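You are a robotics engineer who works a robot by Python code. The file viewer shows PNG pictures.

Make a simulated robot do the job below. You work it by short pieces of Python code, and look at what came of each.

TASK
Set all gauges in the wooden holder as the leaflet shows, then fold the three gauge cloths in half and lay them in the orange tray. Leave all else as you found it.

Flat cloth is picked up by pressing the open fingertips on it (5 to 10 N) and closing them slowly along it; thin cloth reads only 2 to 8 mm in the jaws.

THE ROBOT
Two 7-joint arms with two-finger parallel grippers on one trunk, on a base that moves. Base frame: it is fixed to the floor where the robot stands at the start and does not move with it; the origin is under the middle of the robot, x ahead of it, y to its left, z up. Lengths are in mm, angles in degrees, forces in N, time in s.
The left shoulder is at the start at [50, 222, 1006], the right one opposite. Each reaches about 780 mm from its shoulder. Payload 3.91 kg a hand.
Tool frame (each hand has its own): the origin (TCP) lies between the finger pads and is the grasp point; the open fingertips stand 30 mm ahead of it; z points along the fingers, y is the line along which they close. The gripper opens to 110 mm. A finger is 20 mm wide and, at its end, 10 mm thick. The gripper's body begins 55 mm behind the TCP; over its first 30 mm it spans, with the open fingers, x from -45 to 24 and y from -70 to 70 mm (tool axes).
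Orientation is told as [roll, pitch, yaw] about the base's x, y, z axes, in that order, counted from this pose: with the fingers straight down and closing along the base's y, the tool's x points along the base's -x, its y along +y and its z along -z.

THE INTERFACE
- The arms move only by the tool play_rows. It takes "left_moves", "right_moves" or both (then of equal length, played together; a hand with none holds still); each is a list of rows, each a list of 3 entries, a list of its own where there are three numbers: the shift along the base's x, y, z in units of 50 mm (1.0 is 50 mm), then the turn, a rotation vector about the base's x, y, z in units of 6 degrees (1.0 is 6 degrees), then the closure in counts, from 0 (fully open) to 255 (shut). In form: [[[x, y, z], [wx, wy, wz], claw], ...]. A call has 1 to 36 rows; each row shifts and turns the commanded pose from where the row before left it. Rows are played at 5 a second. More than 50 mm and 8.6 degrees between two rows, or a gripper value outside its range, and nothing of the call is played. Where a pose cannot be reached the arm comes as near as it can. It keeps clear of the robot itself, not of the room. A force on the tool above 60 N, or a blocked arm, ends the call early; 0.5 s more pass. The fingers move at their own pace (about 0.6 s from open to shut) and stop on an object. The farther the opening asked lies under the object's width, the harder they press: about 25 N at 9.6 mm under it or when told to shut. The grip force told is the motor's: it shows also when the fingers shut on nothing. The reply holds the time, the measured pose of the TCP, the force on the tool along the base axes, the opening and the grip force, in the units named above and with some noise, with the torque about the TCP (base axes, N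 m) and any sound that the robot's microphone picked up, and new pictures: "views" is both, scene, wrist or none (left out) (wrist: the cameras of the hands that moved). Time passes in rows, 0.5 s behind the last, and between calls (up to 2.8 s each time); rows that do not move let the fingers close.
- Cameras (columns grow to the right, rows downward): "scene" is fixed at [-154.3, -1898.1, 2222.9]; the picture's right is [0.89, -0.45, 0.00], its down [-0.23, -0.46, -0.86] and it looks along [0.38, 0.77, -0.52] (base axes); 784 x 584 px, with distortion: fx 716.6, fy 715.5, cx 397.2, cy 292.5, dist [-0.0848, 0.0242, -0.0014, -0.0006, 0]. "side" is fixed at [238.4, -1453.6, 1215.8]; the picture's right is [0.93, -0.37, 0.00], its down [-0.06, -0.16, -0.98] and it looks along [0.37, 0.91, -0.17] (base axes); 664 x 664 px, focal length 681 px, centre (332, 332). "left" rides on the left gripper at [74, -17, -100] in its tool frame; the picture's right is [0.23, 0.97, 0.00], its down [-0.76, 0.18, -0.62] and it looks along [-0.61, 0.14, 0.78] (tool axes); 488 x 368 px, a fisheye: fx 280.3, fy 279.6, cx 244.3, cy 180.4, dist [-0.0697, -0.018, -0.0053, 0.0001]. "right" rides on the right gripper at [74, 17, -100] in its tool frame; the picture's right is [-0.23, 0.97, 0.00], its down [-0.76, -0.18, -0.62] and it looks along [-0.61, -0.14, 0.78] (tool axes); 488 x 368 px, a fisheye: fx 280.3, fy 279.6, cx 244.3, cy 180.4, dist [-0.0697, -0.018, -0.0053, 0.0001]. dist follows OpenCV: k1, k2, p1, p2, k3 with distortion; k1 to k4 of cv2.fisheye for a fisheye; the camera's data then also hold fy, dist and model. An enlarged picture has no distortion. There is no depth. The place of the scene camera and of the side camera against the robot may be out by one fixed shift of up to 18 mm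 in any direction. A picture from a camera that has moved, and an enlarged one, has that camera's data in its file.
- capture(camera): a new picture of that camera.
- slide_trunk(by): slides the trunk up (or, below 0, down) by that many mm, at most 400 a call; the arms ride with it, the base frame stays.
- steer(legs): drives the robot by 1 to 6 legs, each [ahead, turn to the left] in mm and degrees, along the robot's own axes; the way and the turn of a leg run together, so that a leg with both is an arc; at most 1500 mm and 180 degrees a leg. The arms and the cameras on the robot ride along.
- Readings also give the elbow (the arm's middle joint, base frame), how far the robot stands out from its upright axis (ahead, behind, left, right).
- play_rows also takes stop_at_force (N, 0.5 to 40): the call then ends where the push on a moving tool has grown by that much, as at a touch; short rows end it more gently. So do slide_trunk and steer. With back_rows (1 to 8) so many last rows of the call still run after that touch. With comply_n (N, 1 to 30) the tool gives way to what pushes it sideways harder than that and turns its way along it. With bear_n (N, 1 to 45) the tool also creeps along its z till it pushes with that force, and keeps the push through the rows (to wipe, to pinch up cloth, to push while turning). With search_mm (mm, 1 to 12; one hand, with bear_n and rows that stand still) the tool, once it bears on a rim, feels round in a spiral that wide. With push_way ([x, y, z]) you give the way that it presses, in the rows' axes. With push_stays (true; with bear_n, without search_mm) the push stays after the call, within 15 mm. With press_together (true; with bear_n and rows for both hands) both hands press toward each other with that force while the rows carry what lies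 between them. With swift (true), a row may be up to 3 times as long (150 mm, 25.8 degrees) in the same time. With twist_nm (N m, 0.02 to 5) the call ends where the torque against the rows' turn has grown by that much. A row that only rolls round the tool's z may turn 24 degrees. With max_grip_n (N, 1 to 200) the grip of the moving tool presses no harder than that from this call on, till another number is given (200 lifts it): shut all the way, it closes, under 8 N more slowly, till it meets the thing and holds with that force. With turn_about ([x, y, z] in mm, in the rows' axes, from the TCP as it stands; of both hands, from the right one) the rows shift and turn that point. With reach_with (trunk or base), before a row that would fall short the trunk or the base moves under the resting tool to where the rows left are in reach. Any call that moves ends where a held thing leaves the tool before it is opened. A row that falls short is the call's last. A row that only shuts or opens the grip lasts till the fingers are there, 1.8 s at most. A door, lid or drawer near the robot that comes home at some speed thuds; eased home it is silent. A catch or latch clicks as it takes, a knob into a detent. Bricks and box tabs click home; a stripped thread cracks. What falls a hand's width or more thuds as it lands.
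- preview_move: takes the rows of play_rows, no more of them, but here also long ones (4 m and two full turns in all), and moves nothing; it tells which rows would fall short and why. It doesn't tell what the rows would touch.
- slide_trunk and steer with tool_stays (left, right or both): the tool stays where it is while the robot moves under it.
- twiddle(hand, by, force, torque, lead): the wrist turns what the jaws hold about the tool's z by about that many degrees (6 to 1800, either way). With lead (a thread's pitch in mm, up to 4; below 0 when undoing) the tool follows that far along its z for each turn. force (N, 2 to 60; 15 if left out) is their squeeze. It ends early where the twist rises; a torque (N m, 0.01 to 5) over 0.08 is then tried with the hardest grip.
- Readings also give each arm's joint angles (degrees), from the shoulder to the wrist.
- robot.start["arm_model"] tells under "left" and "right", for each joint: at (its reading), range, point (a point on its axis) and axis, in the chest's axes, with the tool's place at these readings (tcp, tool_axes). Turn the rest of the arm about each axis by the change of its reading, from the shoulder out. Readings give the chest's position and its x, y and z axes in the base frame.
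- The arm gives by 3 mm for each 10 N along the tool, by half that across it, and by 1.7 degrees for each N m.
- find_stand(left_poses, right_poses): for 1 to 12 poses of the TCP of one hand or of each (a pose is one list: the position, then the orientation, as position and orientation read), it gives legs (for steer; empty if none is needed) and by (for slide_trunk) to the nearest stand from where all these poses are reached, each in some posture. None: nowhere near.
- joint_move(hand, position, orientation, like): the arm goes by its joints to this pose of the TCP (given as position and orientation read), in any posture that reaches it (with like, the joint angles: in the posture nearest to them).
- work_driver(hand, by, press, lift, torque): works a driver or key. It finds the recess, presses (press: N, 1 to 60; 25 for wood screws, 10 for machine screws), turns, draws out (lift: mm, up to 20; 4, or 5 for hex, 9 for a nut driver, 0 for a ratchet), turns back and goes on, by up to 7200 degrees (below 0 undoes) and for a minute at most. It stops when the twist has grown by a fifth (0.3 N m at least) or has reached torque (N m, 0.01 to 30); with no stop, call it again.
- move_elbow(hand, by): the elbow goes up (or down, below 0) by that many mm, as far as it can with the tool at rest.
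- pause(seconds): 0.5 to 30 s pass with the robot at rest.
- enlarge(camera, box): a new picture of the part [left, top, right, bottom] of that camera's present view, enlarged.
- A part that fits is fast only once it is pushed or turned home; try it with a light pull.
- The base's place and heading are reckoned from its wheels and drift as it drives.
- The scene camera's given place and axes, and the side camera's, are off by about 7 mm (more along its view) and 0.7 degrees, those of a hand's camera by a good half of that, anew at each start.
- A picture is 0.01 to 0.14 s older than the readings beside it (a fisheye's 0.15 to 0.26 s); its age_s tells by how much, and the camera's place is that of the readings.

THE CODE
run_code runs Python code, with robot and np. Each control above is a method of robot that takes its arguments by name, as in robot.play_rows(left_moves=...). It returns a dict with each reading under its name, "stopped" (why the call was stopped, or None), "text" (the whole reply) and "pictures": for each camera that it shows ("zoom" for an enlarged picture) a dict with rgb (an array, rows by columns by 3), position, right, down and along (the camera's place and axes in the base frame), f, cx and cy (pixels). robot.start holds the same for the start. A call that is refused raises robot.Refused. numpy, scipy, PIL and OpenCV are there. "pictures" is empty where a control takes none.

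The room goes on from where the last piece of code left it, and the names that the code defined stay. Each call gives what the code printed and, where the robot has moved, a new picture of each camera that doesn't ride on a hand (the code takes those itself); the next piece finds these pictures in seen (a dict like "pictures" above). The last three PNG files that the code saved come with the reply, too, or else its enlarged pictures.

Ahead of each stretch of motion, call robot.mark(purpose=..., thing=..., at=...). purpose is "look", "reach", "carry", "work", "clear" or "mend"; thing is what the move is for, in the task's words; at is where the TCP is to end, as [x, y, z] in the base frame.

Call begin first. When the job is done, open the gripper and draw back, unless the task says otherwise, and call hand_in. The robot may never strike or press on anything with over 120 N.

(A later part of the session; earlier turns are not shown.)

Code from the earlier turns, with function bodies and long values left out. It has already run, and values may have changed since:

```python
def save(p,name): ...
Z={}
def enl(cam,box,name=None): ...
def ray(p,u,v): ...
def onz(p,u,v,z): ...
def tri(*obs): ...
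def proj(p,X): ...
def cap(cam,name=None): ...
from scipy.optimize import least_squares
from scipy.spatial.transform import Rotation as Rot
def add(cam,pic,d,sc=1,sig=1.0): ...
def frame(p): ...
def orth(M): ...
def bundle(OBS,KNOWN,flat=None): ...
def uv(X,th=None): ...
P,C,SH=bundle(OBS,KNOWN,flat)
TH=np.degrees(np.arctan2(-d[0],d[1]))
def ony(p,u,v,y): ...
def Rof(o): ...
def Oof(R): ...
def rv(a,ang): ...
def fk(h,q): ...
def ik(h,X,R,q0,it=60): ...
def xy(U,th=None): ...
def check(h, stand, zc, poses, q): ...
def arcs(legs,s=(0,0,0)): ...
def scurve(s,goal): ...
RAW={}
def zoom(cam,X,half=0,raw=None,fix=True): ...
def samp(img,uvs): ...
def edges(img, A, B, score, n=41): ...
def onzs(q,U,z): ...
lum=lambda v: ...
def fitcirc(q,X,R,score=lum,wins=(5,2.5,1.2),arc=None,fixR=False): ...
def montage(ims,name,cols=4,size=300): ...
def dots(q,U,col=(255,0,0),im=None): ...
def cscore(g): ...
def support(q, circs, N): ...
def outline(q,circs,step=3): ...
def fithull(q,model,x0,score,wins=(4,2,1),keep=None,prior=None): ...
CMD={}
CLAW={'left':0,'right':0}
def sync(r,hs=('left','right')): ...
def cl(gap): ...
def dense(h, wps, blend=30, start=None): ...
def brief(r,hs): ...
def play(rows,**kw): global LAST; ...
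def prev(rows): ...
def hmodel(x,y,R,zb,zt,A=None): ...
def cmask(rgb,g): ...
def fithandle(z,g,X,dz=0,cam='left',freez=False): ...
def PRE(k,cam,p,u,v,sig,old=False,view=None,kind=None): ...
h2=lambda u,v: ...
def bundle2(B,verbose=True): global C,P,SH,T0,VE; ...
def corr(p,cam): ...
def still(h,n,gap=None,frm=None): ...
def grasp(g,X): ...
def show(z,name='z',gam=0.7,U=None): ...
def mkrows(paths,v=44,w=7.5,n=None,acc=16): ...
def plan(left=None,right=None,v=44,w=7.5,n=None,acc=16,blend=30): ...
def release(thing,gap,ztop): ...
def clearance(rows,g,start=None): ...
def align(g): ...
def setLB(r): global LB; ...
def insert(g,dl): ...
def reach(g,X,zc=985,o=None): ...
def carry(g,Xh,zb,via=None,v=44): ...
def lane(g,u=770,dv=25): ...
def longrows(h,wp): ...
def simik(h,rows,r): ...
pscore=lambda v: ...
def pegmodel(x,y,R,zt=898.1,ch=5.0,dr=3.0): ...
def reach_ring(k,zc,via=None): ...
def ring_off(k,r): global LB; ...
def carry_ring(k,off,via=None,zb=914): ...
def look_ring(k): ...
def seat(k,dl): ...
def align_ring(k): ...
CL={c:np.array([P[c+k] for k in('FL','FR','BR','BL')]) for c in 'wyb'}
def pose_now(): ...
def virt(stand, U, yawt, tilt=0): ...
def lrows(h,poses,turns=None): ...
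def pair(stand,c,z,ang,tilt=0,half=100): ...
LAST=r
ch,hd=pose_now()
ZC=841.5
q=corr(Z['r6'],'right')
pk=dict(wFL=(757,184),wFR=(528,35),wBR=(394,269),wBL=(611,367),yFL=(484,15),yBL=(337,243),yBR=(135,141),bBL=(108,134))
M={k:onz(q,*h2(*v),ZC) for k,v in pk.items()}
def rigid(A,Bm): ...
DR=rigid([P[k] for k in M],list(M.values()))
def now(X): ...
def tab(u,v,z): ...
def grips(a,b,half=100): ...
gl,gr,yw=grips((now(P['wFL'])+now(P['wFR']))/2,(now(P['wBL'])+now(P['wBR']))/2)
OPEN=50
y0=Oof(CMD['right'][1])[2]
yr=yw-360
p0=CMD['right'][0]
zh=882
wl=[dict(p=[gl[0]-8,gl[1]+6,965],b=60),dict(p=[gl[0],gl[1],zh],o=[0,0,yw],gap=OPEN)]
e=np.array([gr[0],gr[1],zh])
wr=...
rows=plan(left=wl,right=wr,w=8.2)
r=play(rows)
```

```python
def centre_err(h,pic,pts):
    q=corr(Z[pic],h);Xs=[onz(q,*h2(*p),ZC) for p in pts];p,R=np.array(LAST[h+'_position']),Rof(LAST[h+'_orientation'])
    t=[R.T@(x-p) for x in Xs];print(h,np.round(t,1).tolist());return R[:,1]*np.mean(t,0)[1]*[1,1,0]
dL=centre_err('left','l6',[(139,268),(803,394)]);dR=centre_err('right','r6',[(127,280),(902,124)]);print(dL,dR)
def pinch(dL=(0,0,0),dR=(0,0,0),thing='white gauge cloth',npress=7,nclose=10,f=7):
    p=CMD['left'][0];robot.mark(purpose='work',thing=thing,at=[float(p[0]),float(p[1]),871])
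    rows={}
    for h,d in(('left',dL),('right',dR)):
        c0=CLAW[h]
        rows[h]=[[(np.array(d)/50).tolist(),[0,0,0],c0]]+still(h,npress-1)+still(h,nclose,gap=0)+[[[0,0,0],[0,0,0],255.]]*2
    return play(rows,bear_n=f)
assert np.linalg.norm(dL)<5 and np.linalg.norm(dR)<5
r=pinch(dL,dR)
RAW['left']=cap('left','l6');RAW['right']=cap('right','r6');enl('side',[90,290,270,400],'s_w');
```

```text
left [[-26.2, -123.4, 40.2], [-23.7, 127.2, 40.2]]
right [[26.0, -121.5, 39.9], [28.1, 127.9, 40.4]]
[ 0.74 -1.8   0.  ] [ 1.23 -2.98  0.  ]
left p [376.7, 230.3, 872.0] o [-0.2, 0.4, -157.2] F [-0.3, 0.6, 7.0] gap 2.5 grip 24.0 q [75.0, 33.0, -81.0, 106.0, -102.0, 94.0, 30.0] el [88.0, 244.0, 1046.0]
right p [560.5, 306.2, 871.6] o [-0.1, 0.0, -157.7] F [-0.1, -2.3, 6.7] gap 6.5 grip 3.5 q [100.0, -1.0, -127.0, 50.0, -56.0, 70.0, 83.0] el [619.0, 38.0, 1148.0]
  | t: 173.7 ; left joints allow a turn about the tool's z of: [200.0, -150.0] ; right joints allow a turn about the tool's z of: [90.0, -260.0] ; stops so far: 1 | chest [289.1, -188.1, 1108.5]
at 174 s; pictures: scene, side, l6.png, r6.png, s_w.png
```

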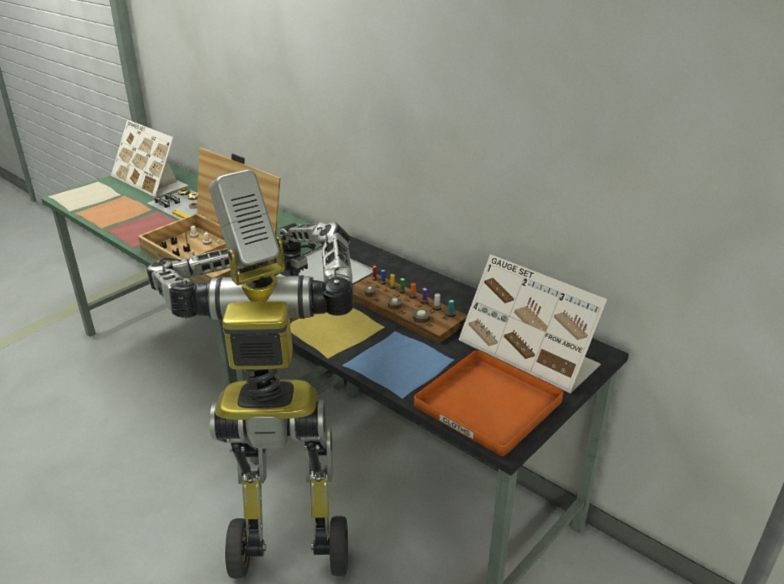

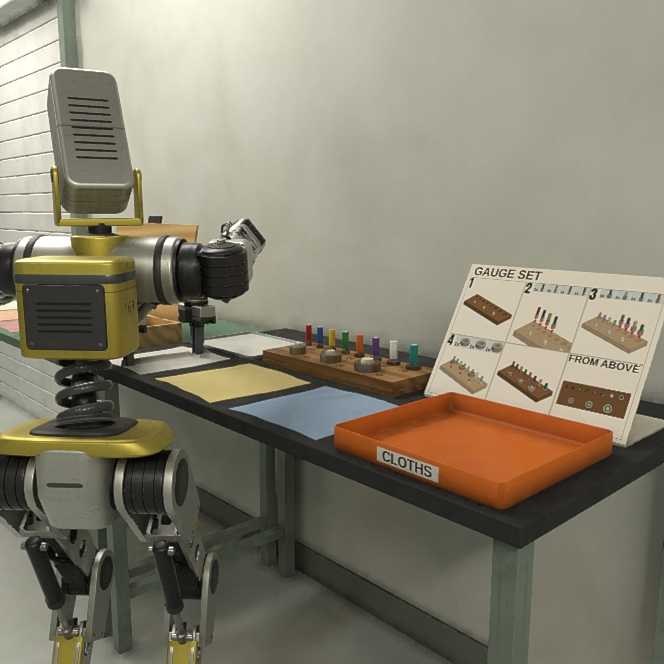

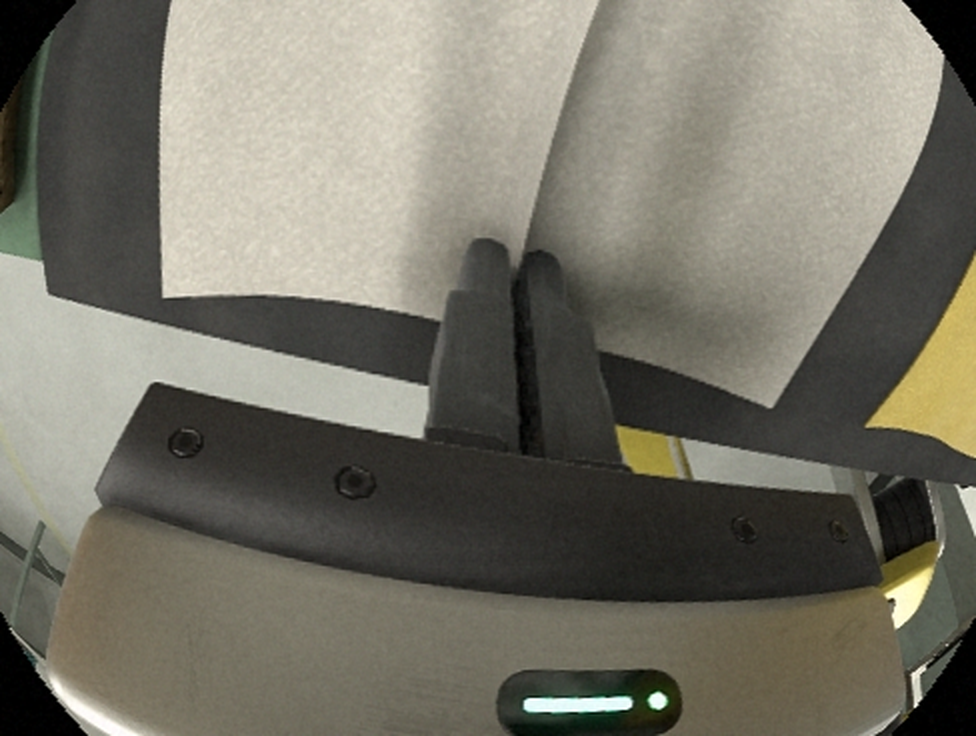

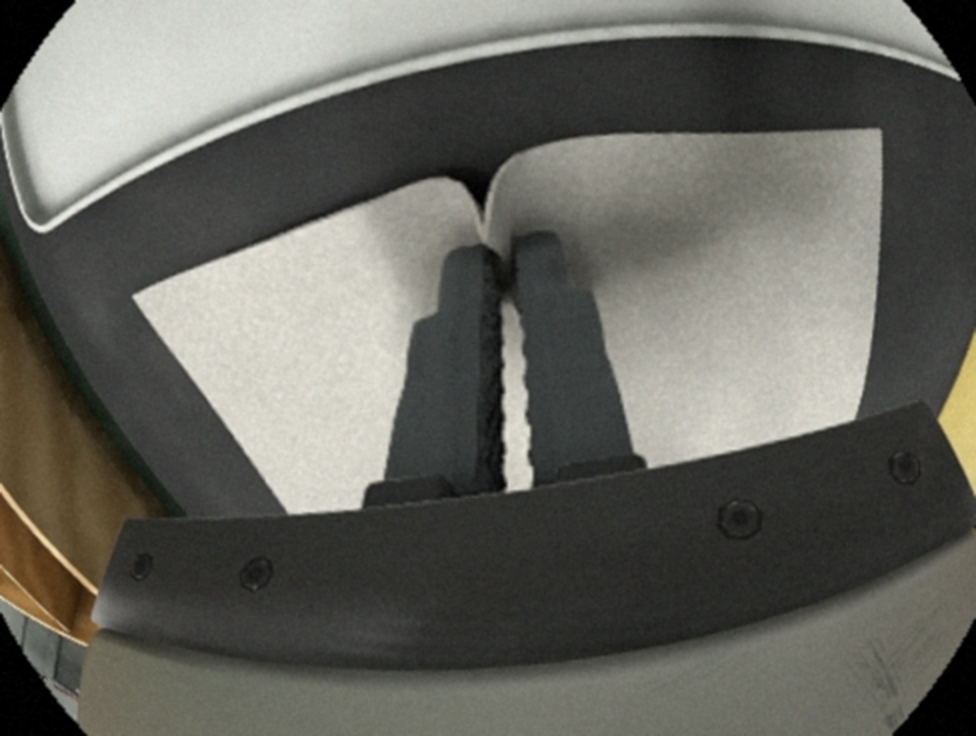

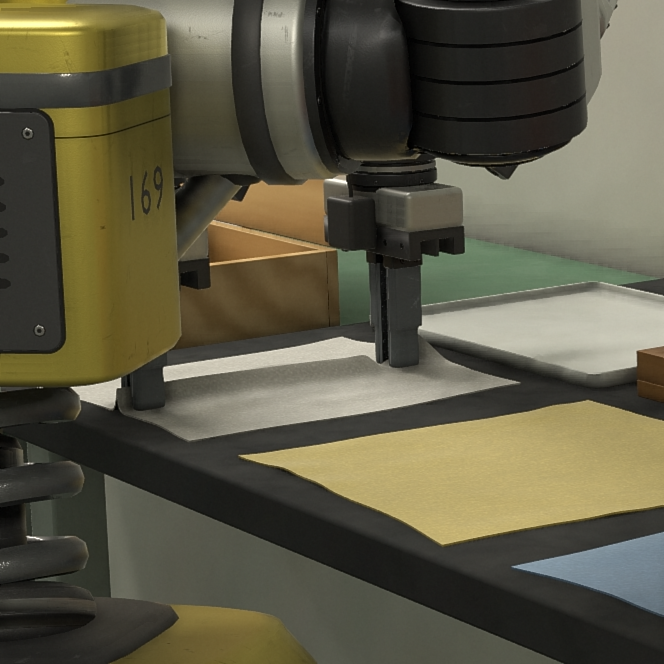

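```python
r=play({h:[[[0,0,0],[0,0,0],255.]]*2 for h in('left','right')})
RAW['right']=cap('right');show(enl('right',[190,60,320,190]),'z')
```

```text
left p [376.7, 230.3, 872.0] o [-0.2, 0.4, -157.2] F [-0.3, 0.7, 7.0] gap 2.5 grip 24.0 q [75.0, 33.0, -81.0, 106.0, -102.0, 94.0, 30.0] el [88.0, 244.0, 1046.0]
right p [560.5, 306.2, 871.6] o [-0.1, 0.0, -157.7] F [-0.2, -2.4, 6.7] gap 6.5 grip 3.8 q [100.0, -1.0, -127.0, 50.0, -56.0, 70.0, 83.0] el [619.0, 38.0, 1148.0]
  | t: 174.2 ; left joints allow a turn about the tool's z of: [200.0, -150.0] ; right joints allow a turn about the tool's z of: [90.0, -260.0] ; stops so far: 1 | chest [289.1, -188.1, 1108.5]
at 174 s; pictures: scene, side, z.png
```

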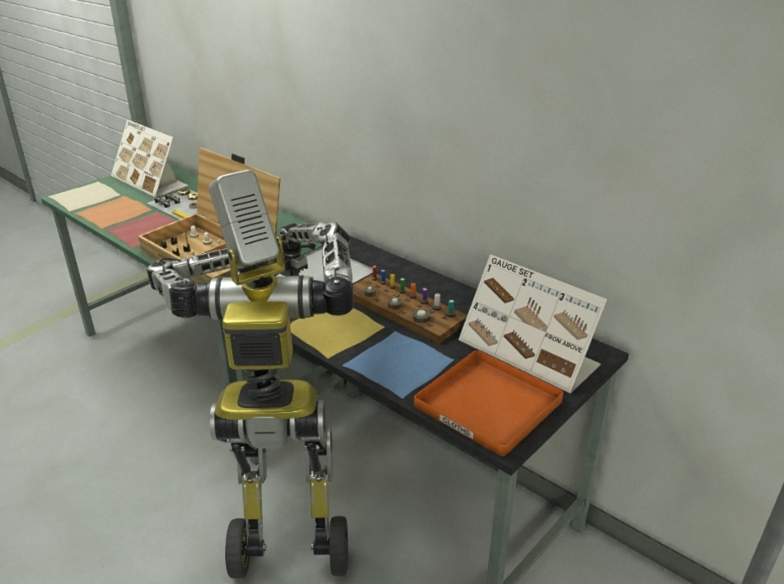

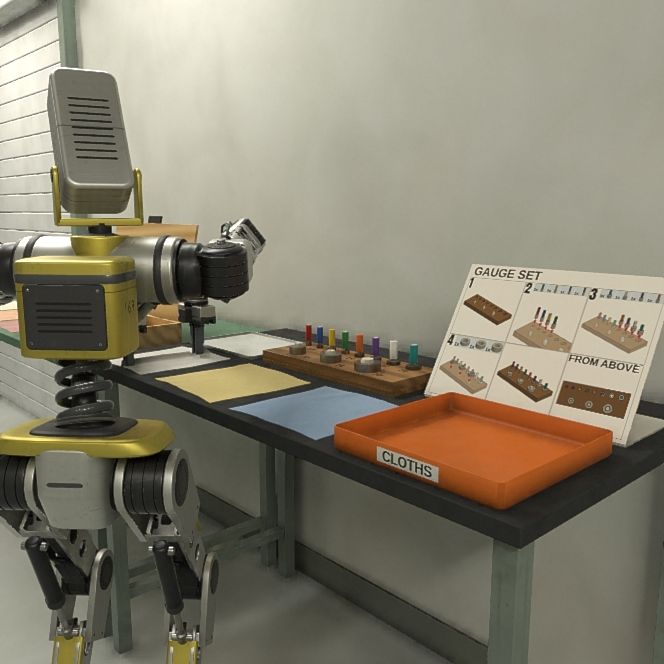

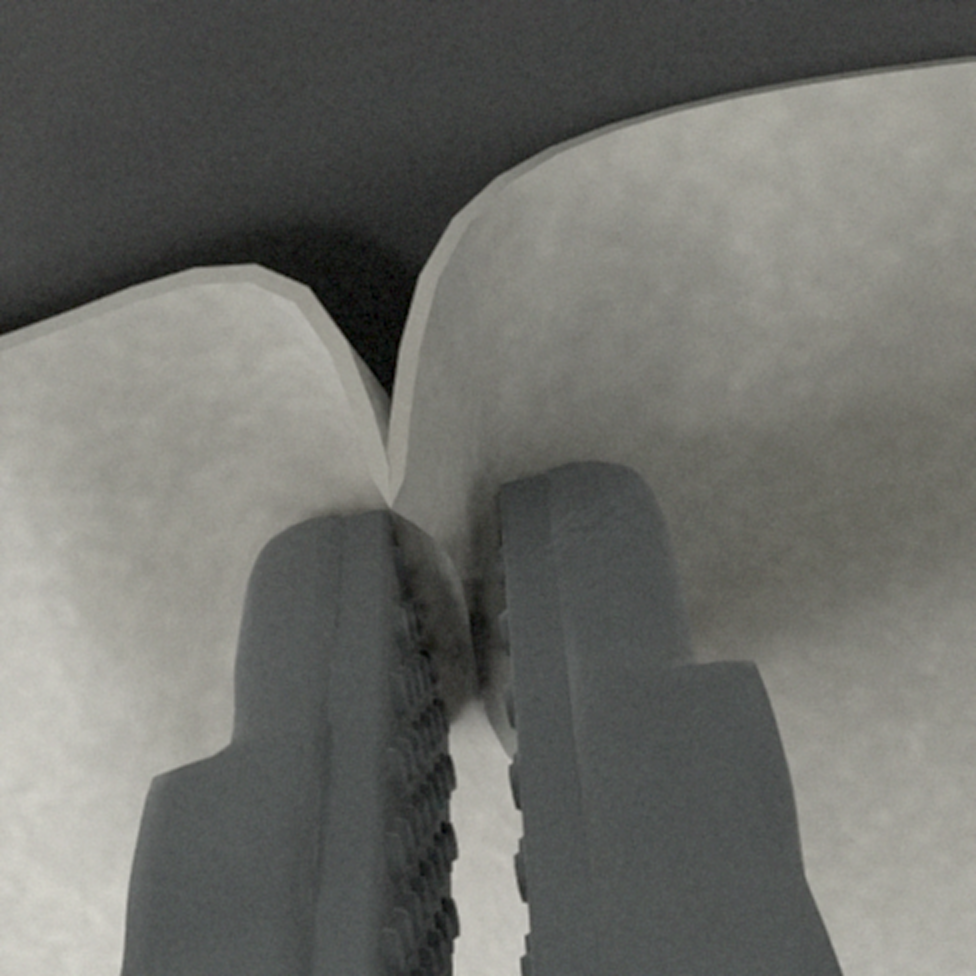

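```python
r=play({'right':[[[0,0,0],[0,0,0],255.]]*4},max_grip_n=24);brief(r,['left'])
```

```text
right p [560.5, 306.2, 871.6] o [-0.1, 0.0, -157.7] F [-0.2, -2.3, 6.7] gap 6.5 grip 3.2 q [100.0, -1.0, -127.0, 50.0, -56.0, 70.0, 83.0] el [619.0, 38.0, 1148.0]
  | t: 175.1 ; right joints allow a turn about the tool's z of: [90.0, -260.0] ; stops so far: 1 | chest [289.1, -188.1, 1108.5]
left p [376.7, 230.3, 872.0] o [-0.2, 0.4, -157.2] F [-0.3, 0.7, 6.9] gap 2.5 grip 25.0 q [75.0, 33.0, -81.0, 106.0, -102.0, 94.0, 30.0] el [88.0, 244.0, 1046.0]
  | t: 175.1 ; right joints allow a turn about the tool's z of: [90.0, -260.0] ; stops so far: 1 | chest [289.1, -188.1, 1108.5]
at 175 s; pictures: scene, side
```

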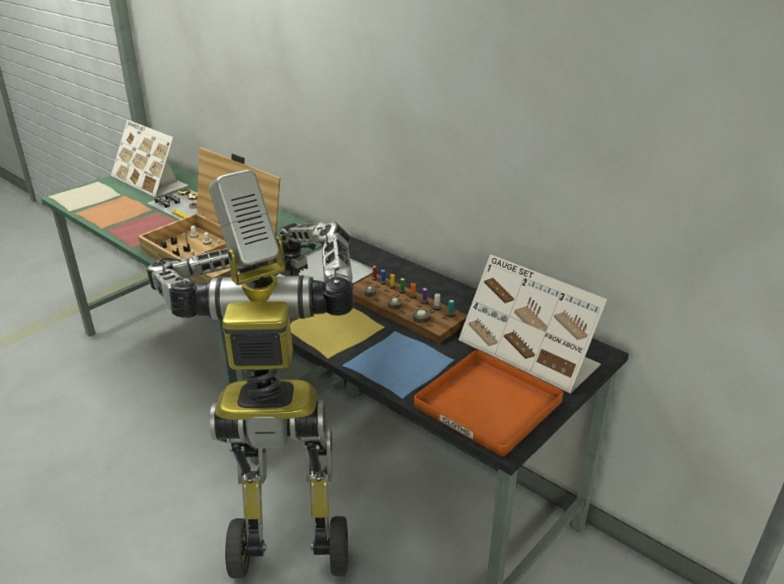

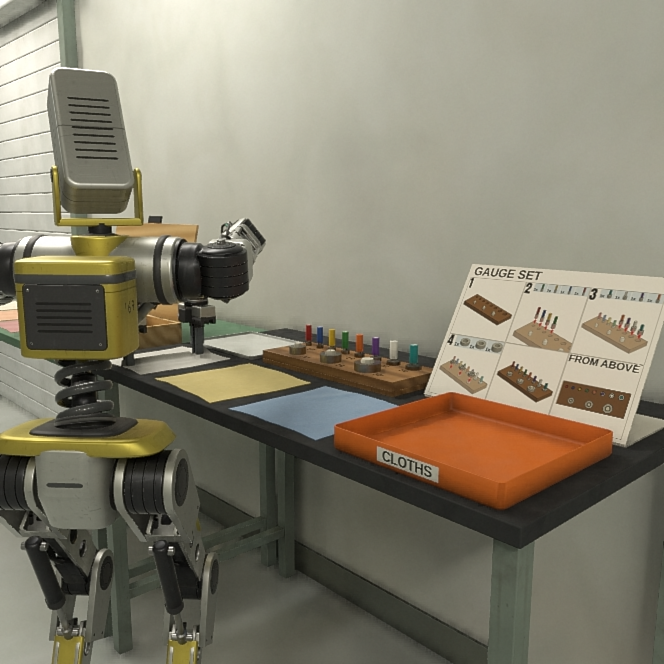

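```python
p=CMD['right'][0];robot.mark(purpose='mend',thing='white gauge cloth',at=[float(x) for x in p])
r=play({'right':[[[0,0,0],[0,0,0],cl(14)]]+[[[0,0,0],[0,0,0],255.]]*3},max_grip_n=200);brief(r,['left'])
RAW['right']=cap('right');show(enl('right',[190,60,320,190]),'z')
```

```text
right p [560.7, 306.3, 871.8] o [-0.2, 0.0, -157.7] F [-0.2, -1.5, 2.8] gap 2.5 grip 24.9 q [100.0, -1.0, -127.0, 50.0, -57.0, 70.0, 84.0] el [620.0, 38.0, 1149.0]
  | t: 182.2 ; right joints allow a turn about the tool's z of: [90.0, -260.0] ; stops so far: 1 | chest [289.2, -187.8, 1108.5]
left p [376.8, 230.3, 872.0] o [-0.2, 0.4, -157.2] F [-0.5, 0.3, 7.4] gap 2.5 grip 24.2 q [75.0, 33.0, -81.0, 106.0, -102.0, 94.0, 30.0] el [88.0, 244.0, 1046.0]
  | t: 182.2 ; right joints allow a turn about the tool's z of: [90.0, -260.0] ; stops so far: 1 | chest [289.2, -187.8, 1108.5]
at 182 s; pictures: scene, side, z.png
```

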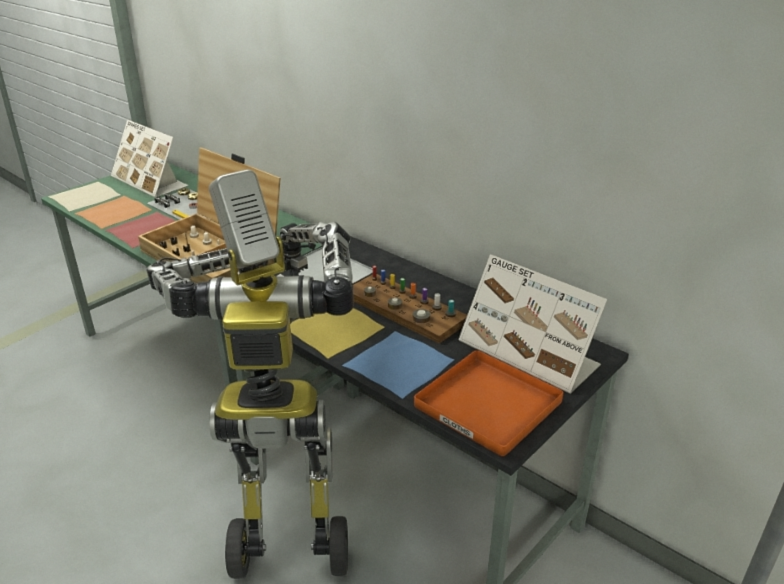

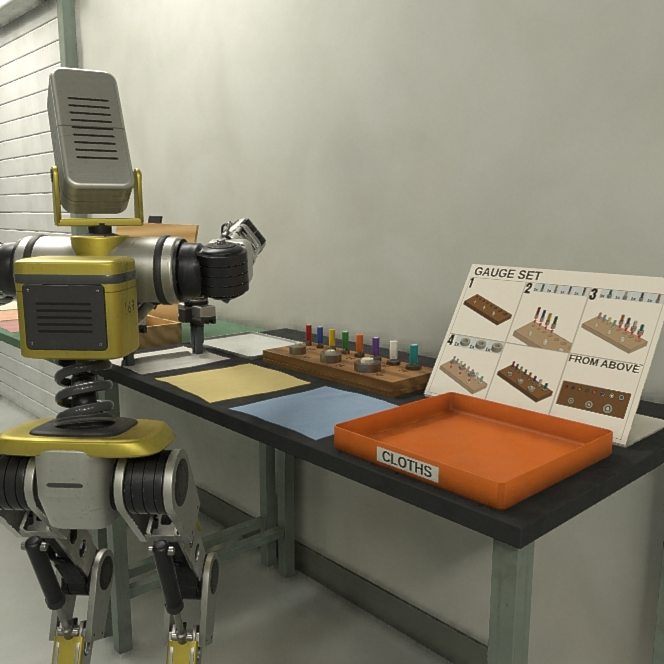

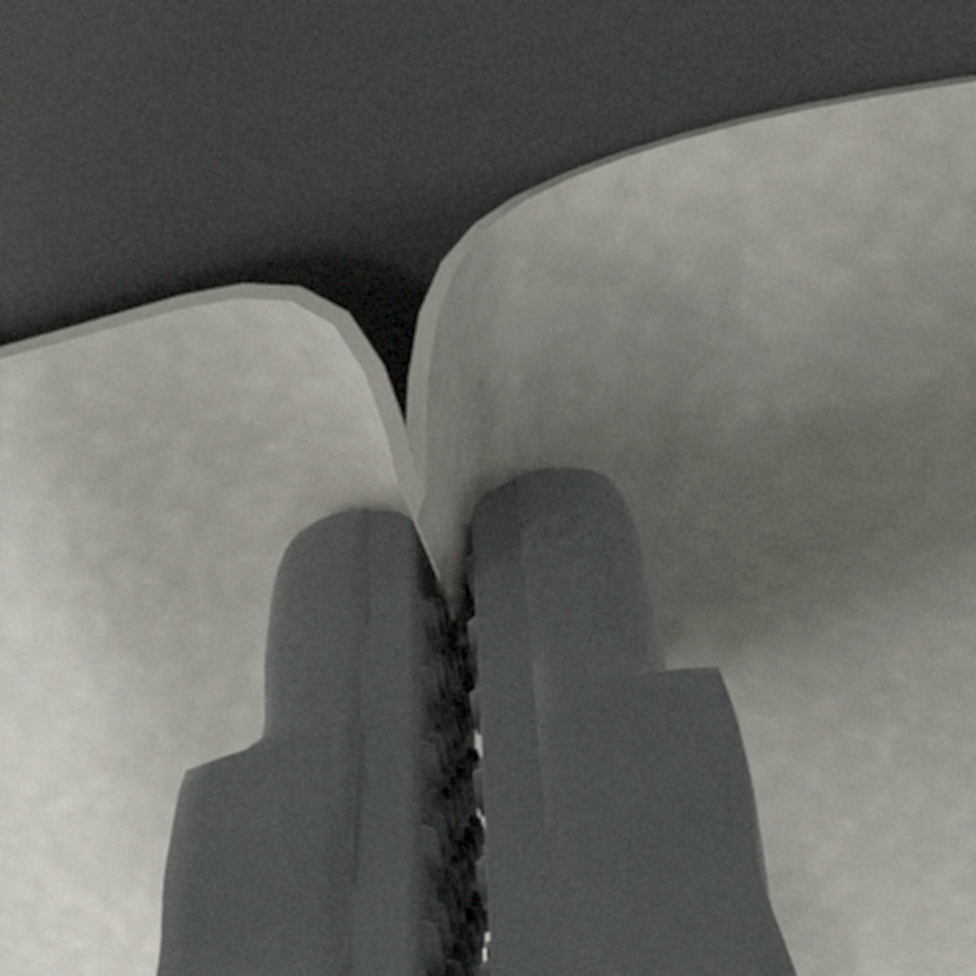

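```python
def both(wps):
    # wps: list of dict(d=shift of the middle, turn=deg about z, tilt=deg about the fold line, b=, gap=), relative to the present commanded poses
    (pl,Rl),(pr,Rr)=CMD['left'],CMD['right'];c=(pl+pr)/2;ax=(pl-pr)*[1,1,0];ax/=np.linalg.norm(ax);out={'left':[],'right':[]}
    for w in wps:
        Rz=rv([0,0,1],w.get('turn',0));Rt=Rz@rv(ax,-w.get('tilt',0))
        for h,p,R in(('left',pl,Rl),('right',pr,Rr)):
            e=dict(p=c+np.array(w['d'],float)+Rz@(p-c),R=Rt@R,b=w.get('b',30))
            if 'gap' in w:e['gap']=w['gap']
            out[h].append(e)
    return out
ch,hd=pose_now();back=-np.array([np.cos(np.radians(hd)),np.sin(np.radians(hd)),0])
w=both([dict(d=[0,0,140],b=35),dict(d=back*40+[0,0,175])])
robot.mark(purpose='work',thing='white gauge cloth (fold in half)',at=[float(x) for x in w['left'][-1]['p']])
rows=plan(**w,v=20,acc=8);assert 'every row' in prev(rows)['text']
r=play(rows)
RAW['left']=cap('left','l6');RAW['right']=cap('right','r6');enl('side',[80,230,270,400],'s_w');
```

```text
12 rows: every row is in reach
left p [358.1, 194.4, 1043.2] o [0.0, 0.0, -157.2] F [0.5, 0.5, 0.1] gap 2.5 grip 24.1 q [104.0, 34.0, -81.0, 110.0, -73.0, 101.0, 37.0] el [81.0, 243.0, 1171.0]
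right p [543.9, 270.3, 1043.4] o [-0.2, 0.0, -157.7] F [-0.5, 0.7, -0.4] gap 2.3 grip 25.5 q [121.0, 5.0, -120.0, 62.0, -50.0, 84.0, 88.0] el [631.0, -5.0, 1252.0]
  | t: 185.0 ; left joints allow a turn about the tool's z of: [210.0, -140.0] ; right joints allow a turn about the tool's z of: [90.0, -260.0] ; stops so far: 1 | chest [289.4, -187.0, 1107.3]
at 186 s; pictures: scene, side, l6.png, r6.png, s_w.png
```

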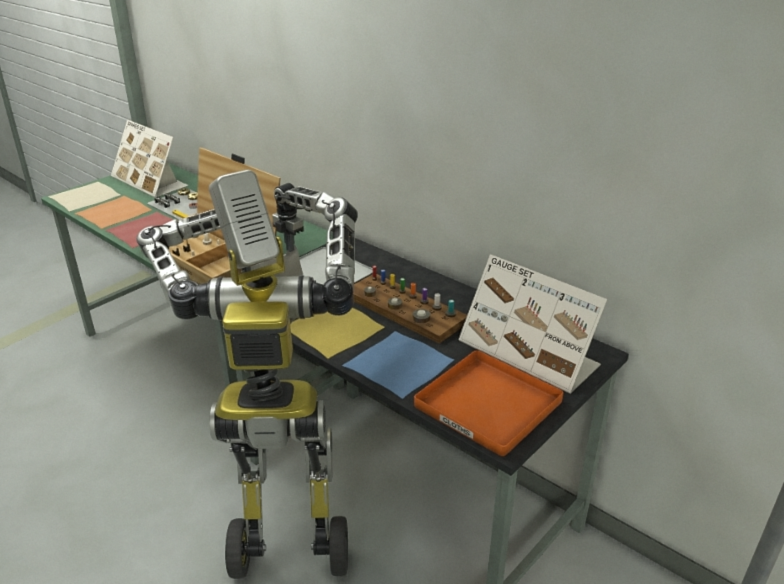

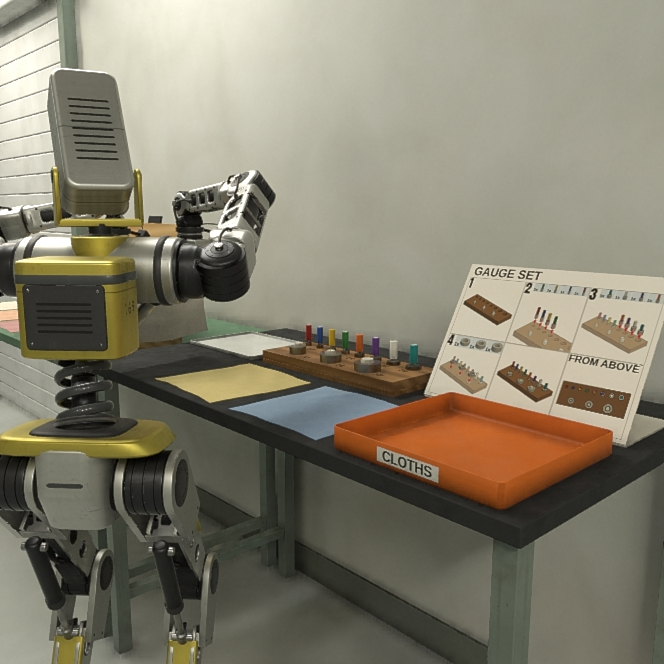

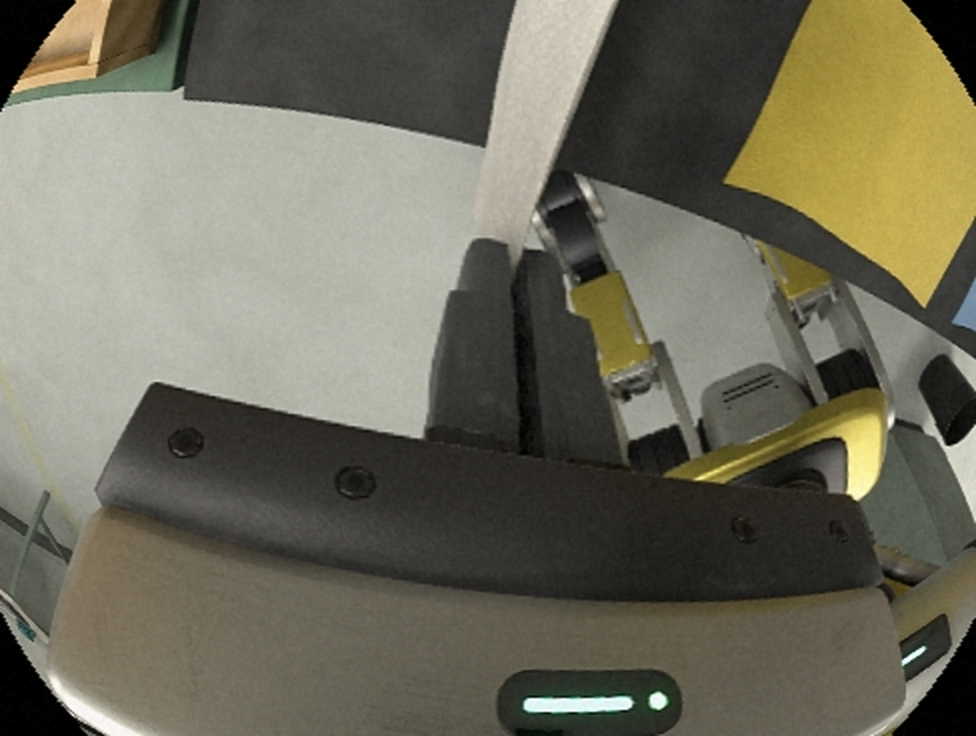

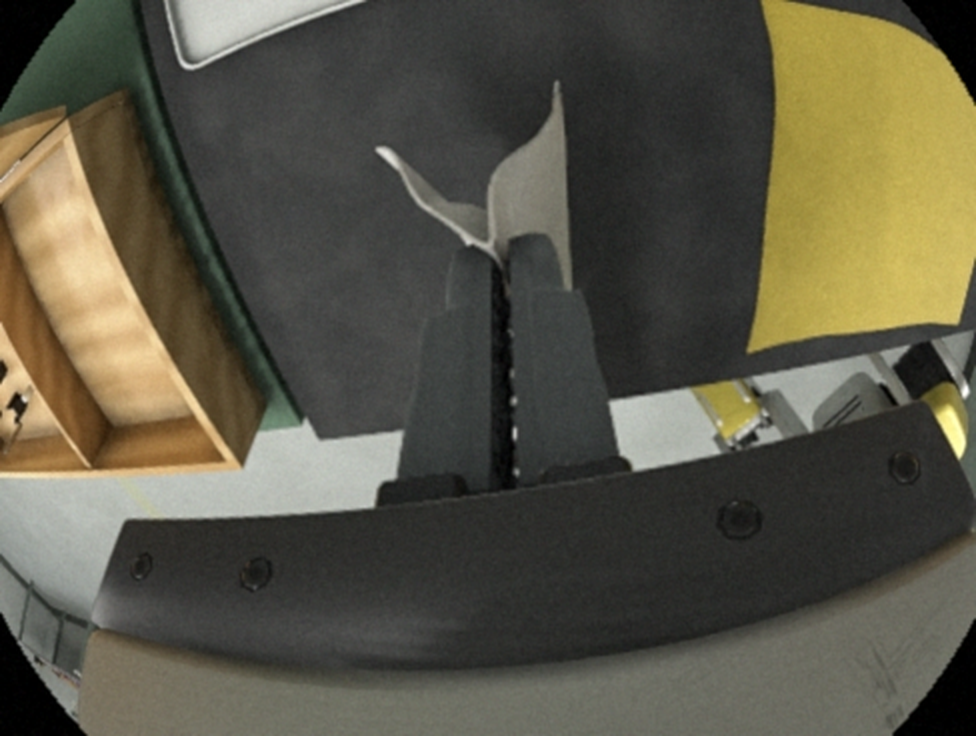

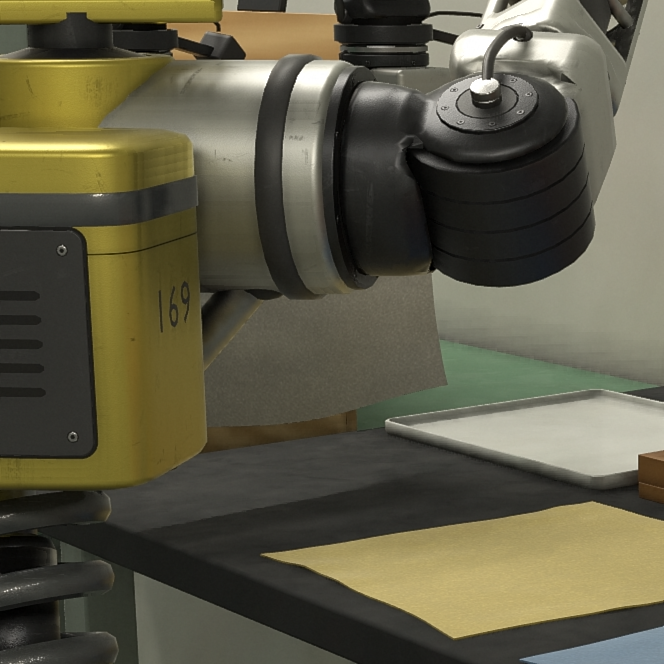

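```python
q=corr(Z['r1'],'right');print('bin',uv(onz(q,*h2(190,340),0)),'cabinet',uv(onz(q,*h2(130,350),0)))
def stand_now():
    ch,hd=pose_now();c=DR[0].T@(ch-DR[1]);return np.r_[uv(c)[:2],hd-TH-np.degrees(np.arctan2(DR[0][1,0],DR[0][0,0]))]
s=stand_now();print(s)
def legs3(z): return [[-z[0],-8],[0,-46-(s[2]-8)],[z[1],26]]
z=least_squares(lambda z:arcs(legs3(z),s)[:2]-[185,-590],[250,200]).x
legs=[[round(float(a)),round(float(b),1)] for a,b in legs3(z)];print(legs,[arcs(legs[:i],s) for i in(1,2,3)])
robot.mark(purpose='carry',thing='white gauge cloth (folded)',at=[float(x) for x in tab(575,-746,882)])
r=robot.steer(legs=legs);LAST=r;sync(r);brief(r,['left','right']);print(stand_now())
RAW['left']=cap('left','l6');RAW['right']=cap('right','r6');enl('side',[250,180,620,520],'s_w');
```

```text
bin [    1.26 -1793.54     0.  ] cabinet [ -242.26 -1976.98     0.  ]
[ 203.57 -278.73   43.58]
[[-284, -8.0], [0, -81.6], [241, 26.0]] [array([ -15.15, -459.52,   35.58]), array([ -15.15, -459.52,  -46.02]), array([ 185.19, -589.74,  -20.02])]
left p [754.3, -366.5, 1042.5] o [-0.1, 0.0, 139.6] F [0.1, 0.1, -0.1] gap 2.5 grip 24.8 q [104.0, 34.0, -81.0, 110.0, -74.0, 101.0, 37.0] el [673.0, -97.0, 1170.0]
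right p [905.5, -497.1, 1042.8] o [0.1, 0.1, 139.6] F [0.4, 0.4, 0.5] gap 2.3 grip 25.0 q [121.0, 5.0, -120.0, 61.0, -50.0, 84.0, 88.0] el [699.0, -698.0, 1251.0]
  | t: 193.3 ; stops so far: 1 | chest [382.6, -476.9, 1107.4]
[ 186.68 -582.77  -19.61]
at 195 s; pictures: scene, side, l6.png, r6.png, s_w.png
```

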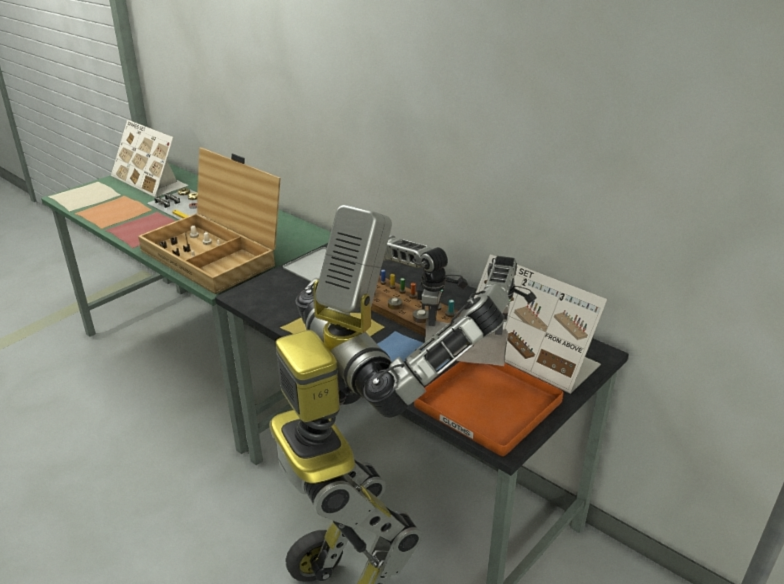

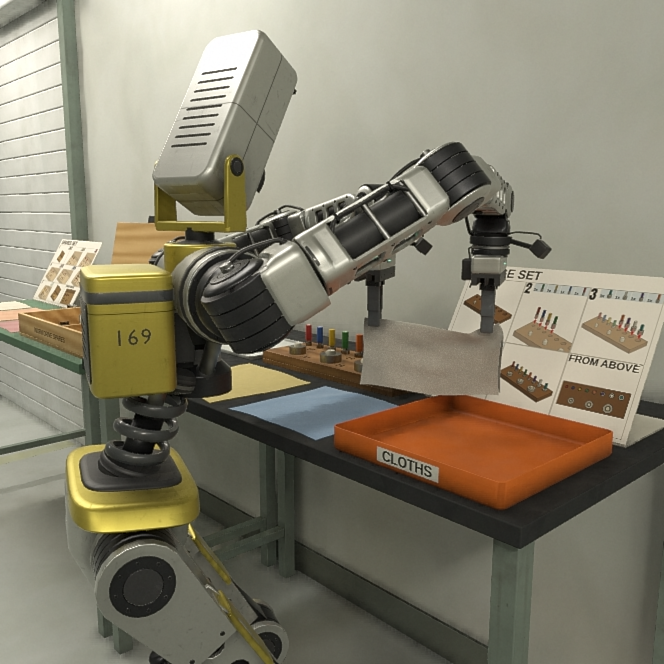

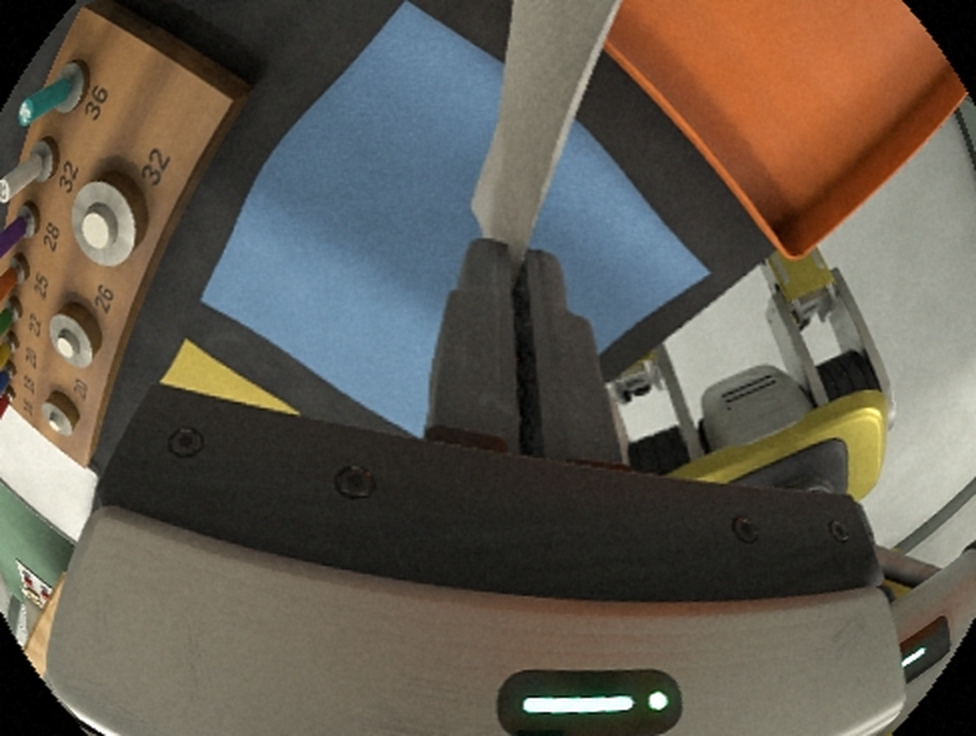

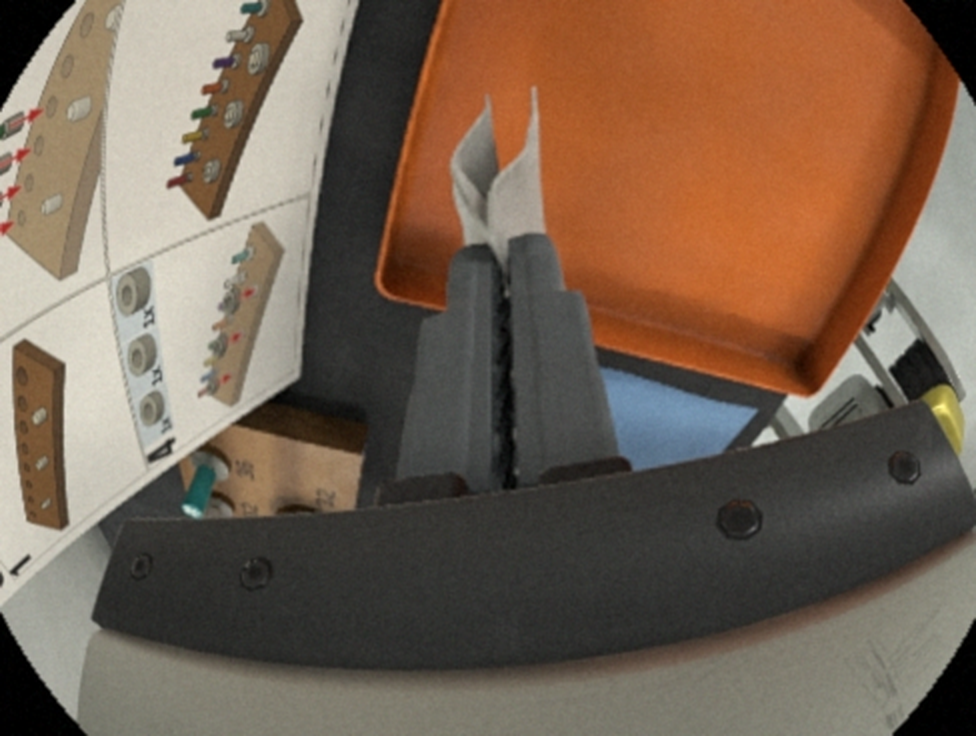

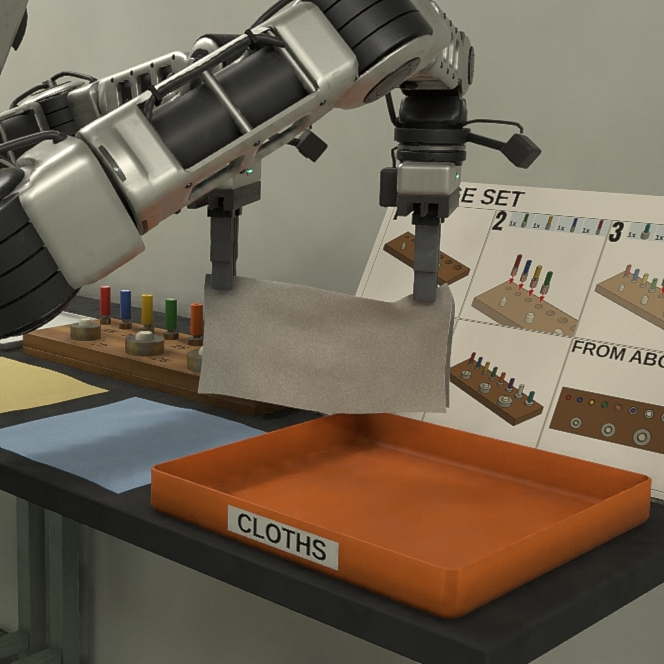

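```python
ql,qr=corr(Z['l6'],'left'),corr(Z['r6'],'right')
ob=[('bBR',ql,407,2),('bBL',ql,202,300),('bFR',ql,711,272),('yBR',ql,186,340),('c2',ql,248,92),('p32',ql,97,221),('bFR',qr,757,408),('c2',qr,365,445)]
Ms=[onz(q,*h2(u,v),P[k][2]) for k,q,u,v in ob]
for o,m in zip(ob,Ms): print(o[0],uv(m)-uv(P[o[0]]))
DR=rigid([P[o[0]] for o in ob],Ms)
def tuv(X): return uv(DR[0].T@(np.array(X)-DR[1]))
print(stand_now())
for n,q,u,v in [('BL',qr,379,292),('FL',qr,813,394),('FL',ql,794,258)]: print(n,tuv(onz(q,*h2(u,v),877)))
for n,q,u,v in [('left edge',qr,600,343),('left edge',ql,700,148),('back edge',qr,410,130),('front edge',qr,930,200),('front edge',ql,900,150)]: print(n,tuv(onz(q,*h2(u,v),877)))
# hanging length from the side camera, in the plane of the two hands
qs=corr(Z['s_w'],'side');pl,pr=[DR[0].T@(CMD[h][0]-DR[1]) for h in('left','right')];n=np.cross(pr-pl,[0,0,1]);n/=np.linalg.norm(n)
for nm,u,v in [('tipL',224,290),('tipR',424,302),('botL',198,392),('botM',330,413),('botR',445,412),('topL',205,273),('topR',450,285),('topM',330,292)]:
    o,d=ray(qs,u,v);X=o+d*((pl-o)@n)/(d@n);print(nm,round((X-pl)@(pr-pl)/200),round(X[2]))
print(tuv(CMD['left'][0]),tuv(CMD['right'][0]))
a=corr(Z['s_or'],'side');b=corr(Z['c_or'],'scene');print('floor',[uv(x) if i==0 else x for i,x in enumerate(tri((b,252,97),(a,259,228)))])
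```

```text
bBR [-0.78  6.48  0.  ]
bBL [-1.4  5.8  0. ]
bFR [0.18 4.23 0.  ]
yBR [-0.14  7.3   0.  ]
c2 [-6.34 -2.67  0.  ]
p32 [ 0.6  -1.08  0.  ]
bFR [2.99 3.8  0.  ]
c2 [-1.15 -6.14  0.  ]
drift -0.39 res [4.63 4.17 1.84 5.36 6.93 2.56 4.56 7.77]
[ 190.24 -586.61  -18.95]
BL [ 713.32 -683.63  877.  ]
FL [ 409.44 -690.75  877.  ]
FL [ 407.87 -691.82  877.  ]
left edge [ 584.41 -685.16  877.  ]
left edge [ 504.52 -684.64  877.  ]
back edge [ 716.54 -777.25  877.  ]
front edge [ 403.43 -864.89  877.  ]
front edge [ 416.13 -805.12  877.  ]
tipL 2 1010
tipR 200 1010
botL -25 902
botM 113 892
botR 225 903
topL -18 1026
topR 224 1027
topM 110 1014
[ 577.14 -612.24 1042.5 ] [ 673.54 -787.24 1042.8 ]
floor [array([ 709.37, -699.69,  843.63]), [0.5, 0.5]]
at 195 s; pictures: none, as the robot has not moved
```

```python
DR=rigid([P[o[0]] for o in ob if o[0][0] in 'by'],[m for o,m in zip(ob,Ms) if o[0][0] in 'by']);print(stand_now())
for n,q,u,v in [('left edge',qr,600,343),('left edge',ql,700,148),('back edge',qr,410,130),('front edge',qr,930,200)]: print(n,tuv(onz(q,*h2(u,v),877)))
def tdir(): return TH+np.degrees(np.arctan2(DR[0][1,0],DR[0][0,0]))
def tips(wps,half=None):
    # wps: middle of the fingertips (u,v,z), fold line along v, tilt; left hand on the +v side
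    half=half or np.linalg.norm(CMD['left'][0]-CMD['right'][0])/2;out={'left':[],'right':[]}
    for w in wps:
        R=rv([0,0,1],tdir()+w.get('turn',0))@rv([0,1,0],-w.get('tilt',0))@Rof([0,0,90]);c=tab(*w['t'])-30*R[:,2]
        for h,s in(('left',-1),('right',1)):
            e=dict(p=c+s*half*R[:,0],R=R,b=w.get('b',30))
            if 'gap' in w:e['gap']=w['gap']
            out[h].append(e)
    return out
VT=-846
w=tips([dict(t=(682,VT,1008),tilt=22,b=22),dict(t=(677,VT,960),tilt=25,b=10),dict(t=(660,VT,949),tilt=25,b=10),dict(t=(635,VT,926),tilt=25)])
robot.mark(purpose='carry',thing='white gauge cloth (folded)',at=[float(x) for x in tips([dict(t=(558,VT,856),tilt=25)])['left'][0]['p']])
rows=plan(**w,v=20,acc=8,w=5)
sep=np.linalg.norm((np.cumsum([np.array(a)*50 for a,b,c in rows['left']],0)+CMD['left'][0])-(np.cumsum([np.array(a)*50 for a,b,c in rows['right']],0)+CMD['right'][0]),axis=1);print(sep.round(1))
```

```text
drift 0.43 res [1.76 0.68 0.84 1.53 2.08]
[ 188.48 -584.15  -19.77]
left edge [ 581.19 -688.39  877.  ]
left edge [ 501.31 -686.71  877.  ]
back edge [ 711.98 -782.37  877.  ]
front edge [ 397.64 -865.48  877.  ]
[198.9 197.3 196.  195.3 195.4 196.1 197.6 199.5 200.  200.2 200.  199.8
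 199.8 199.8 199.8 199.8 199.8]
at 195 s; pictures: none, as the robot has not moved
```

```python
def dual(wps,v=22,acc=8,w=5,n=None):
    # wps: dict(p=middle of the two TCPs,R=common tool axes,b=,gap=); the hands keep their offsets from the middle
    (pl,Rl),(pr,Rr)=CMD['left'],CMD['right'];c=(pl+pr)/2
    x=(pr-pl)/np.linalg.norm(pr-pl);z=(Rl[:,2]+Rr[:,2]);z-=x*(x@z);z/=np.linalg.norm(z);Rc=np.stack([x,np.cross(z,x),z],1)
    X,RR,cc=dense('left',wps,start=(c,Rc));paths={}
    for h,p,R in(('left',pl,Rl),('right',pr,Rr)):
        paths[h]=(X+RR.apply(Rc.T@(p-c)),RR*Rot.from_matrix(Rc.T@R),cc if h=='left' else cc-CLAW['left']+CLAW['right'])
    return mkrows(paths,v,w,n,acc)
def tip(u,v,z,tilt=0,turn=0,**kw):
    R=rv([0,0,1],tdir()+turn)@rv([0,1,0],-tilt)@Rof([0,0,90]);return dict(p=tab(u,v,z)-30*R[:,2],R=R,**kw)
VT=-845
rows=dual([tip(680,VT,1008,22,b=22),tip(675,VT,960,25,b=10),tip(658,VT,949,25,b=10),tip(633,VT,926,25)]);assert 'every row' in prev(rows)['text']
r=play(rows)
RAW['right']=cap('right','r6');enl('side',[330,250,620,520],'s_w');enl('scene',[400,290,590,470],'c_w');
```

```text
17 rows: every row is in reach
left p [844.1, -471.3, 953.5] o [-24.8, 0.2, 111.5] F [0.6, 0.8, 0.8] gap 2.5 grip 23.7 q [98.0, 10.0, -96.0, 96.0, -106.0, 92.0, 16.0] el [721.0, -216.0, 1148.0]
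right p [915.9, -656.7, 953.5] o [-24.6, 0.2, 111.5] F [0.6, 1.3, 2.5] gap 2.3 grip 25.0 q [117.0, 44.0, -124.0, 101.0, -88.0, 53.0, 126.0] el [650.0, -886.0, 1203.0]
  | t: 199.4 ; left joints allow a turn about the tool's z of: [190.0, -170.0] ; right joints allow a turn about the tool's z of: [50.0, -290.0] ; stops so far: 1 | chest [383.0, -477.0, 1108.1]
at 199 s; pictures: scene, side, r6.png, s_w.png, c_w.png
```

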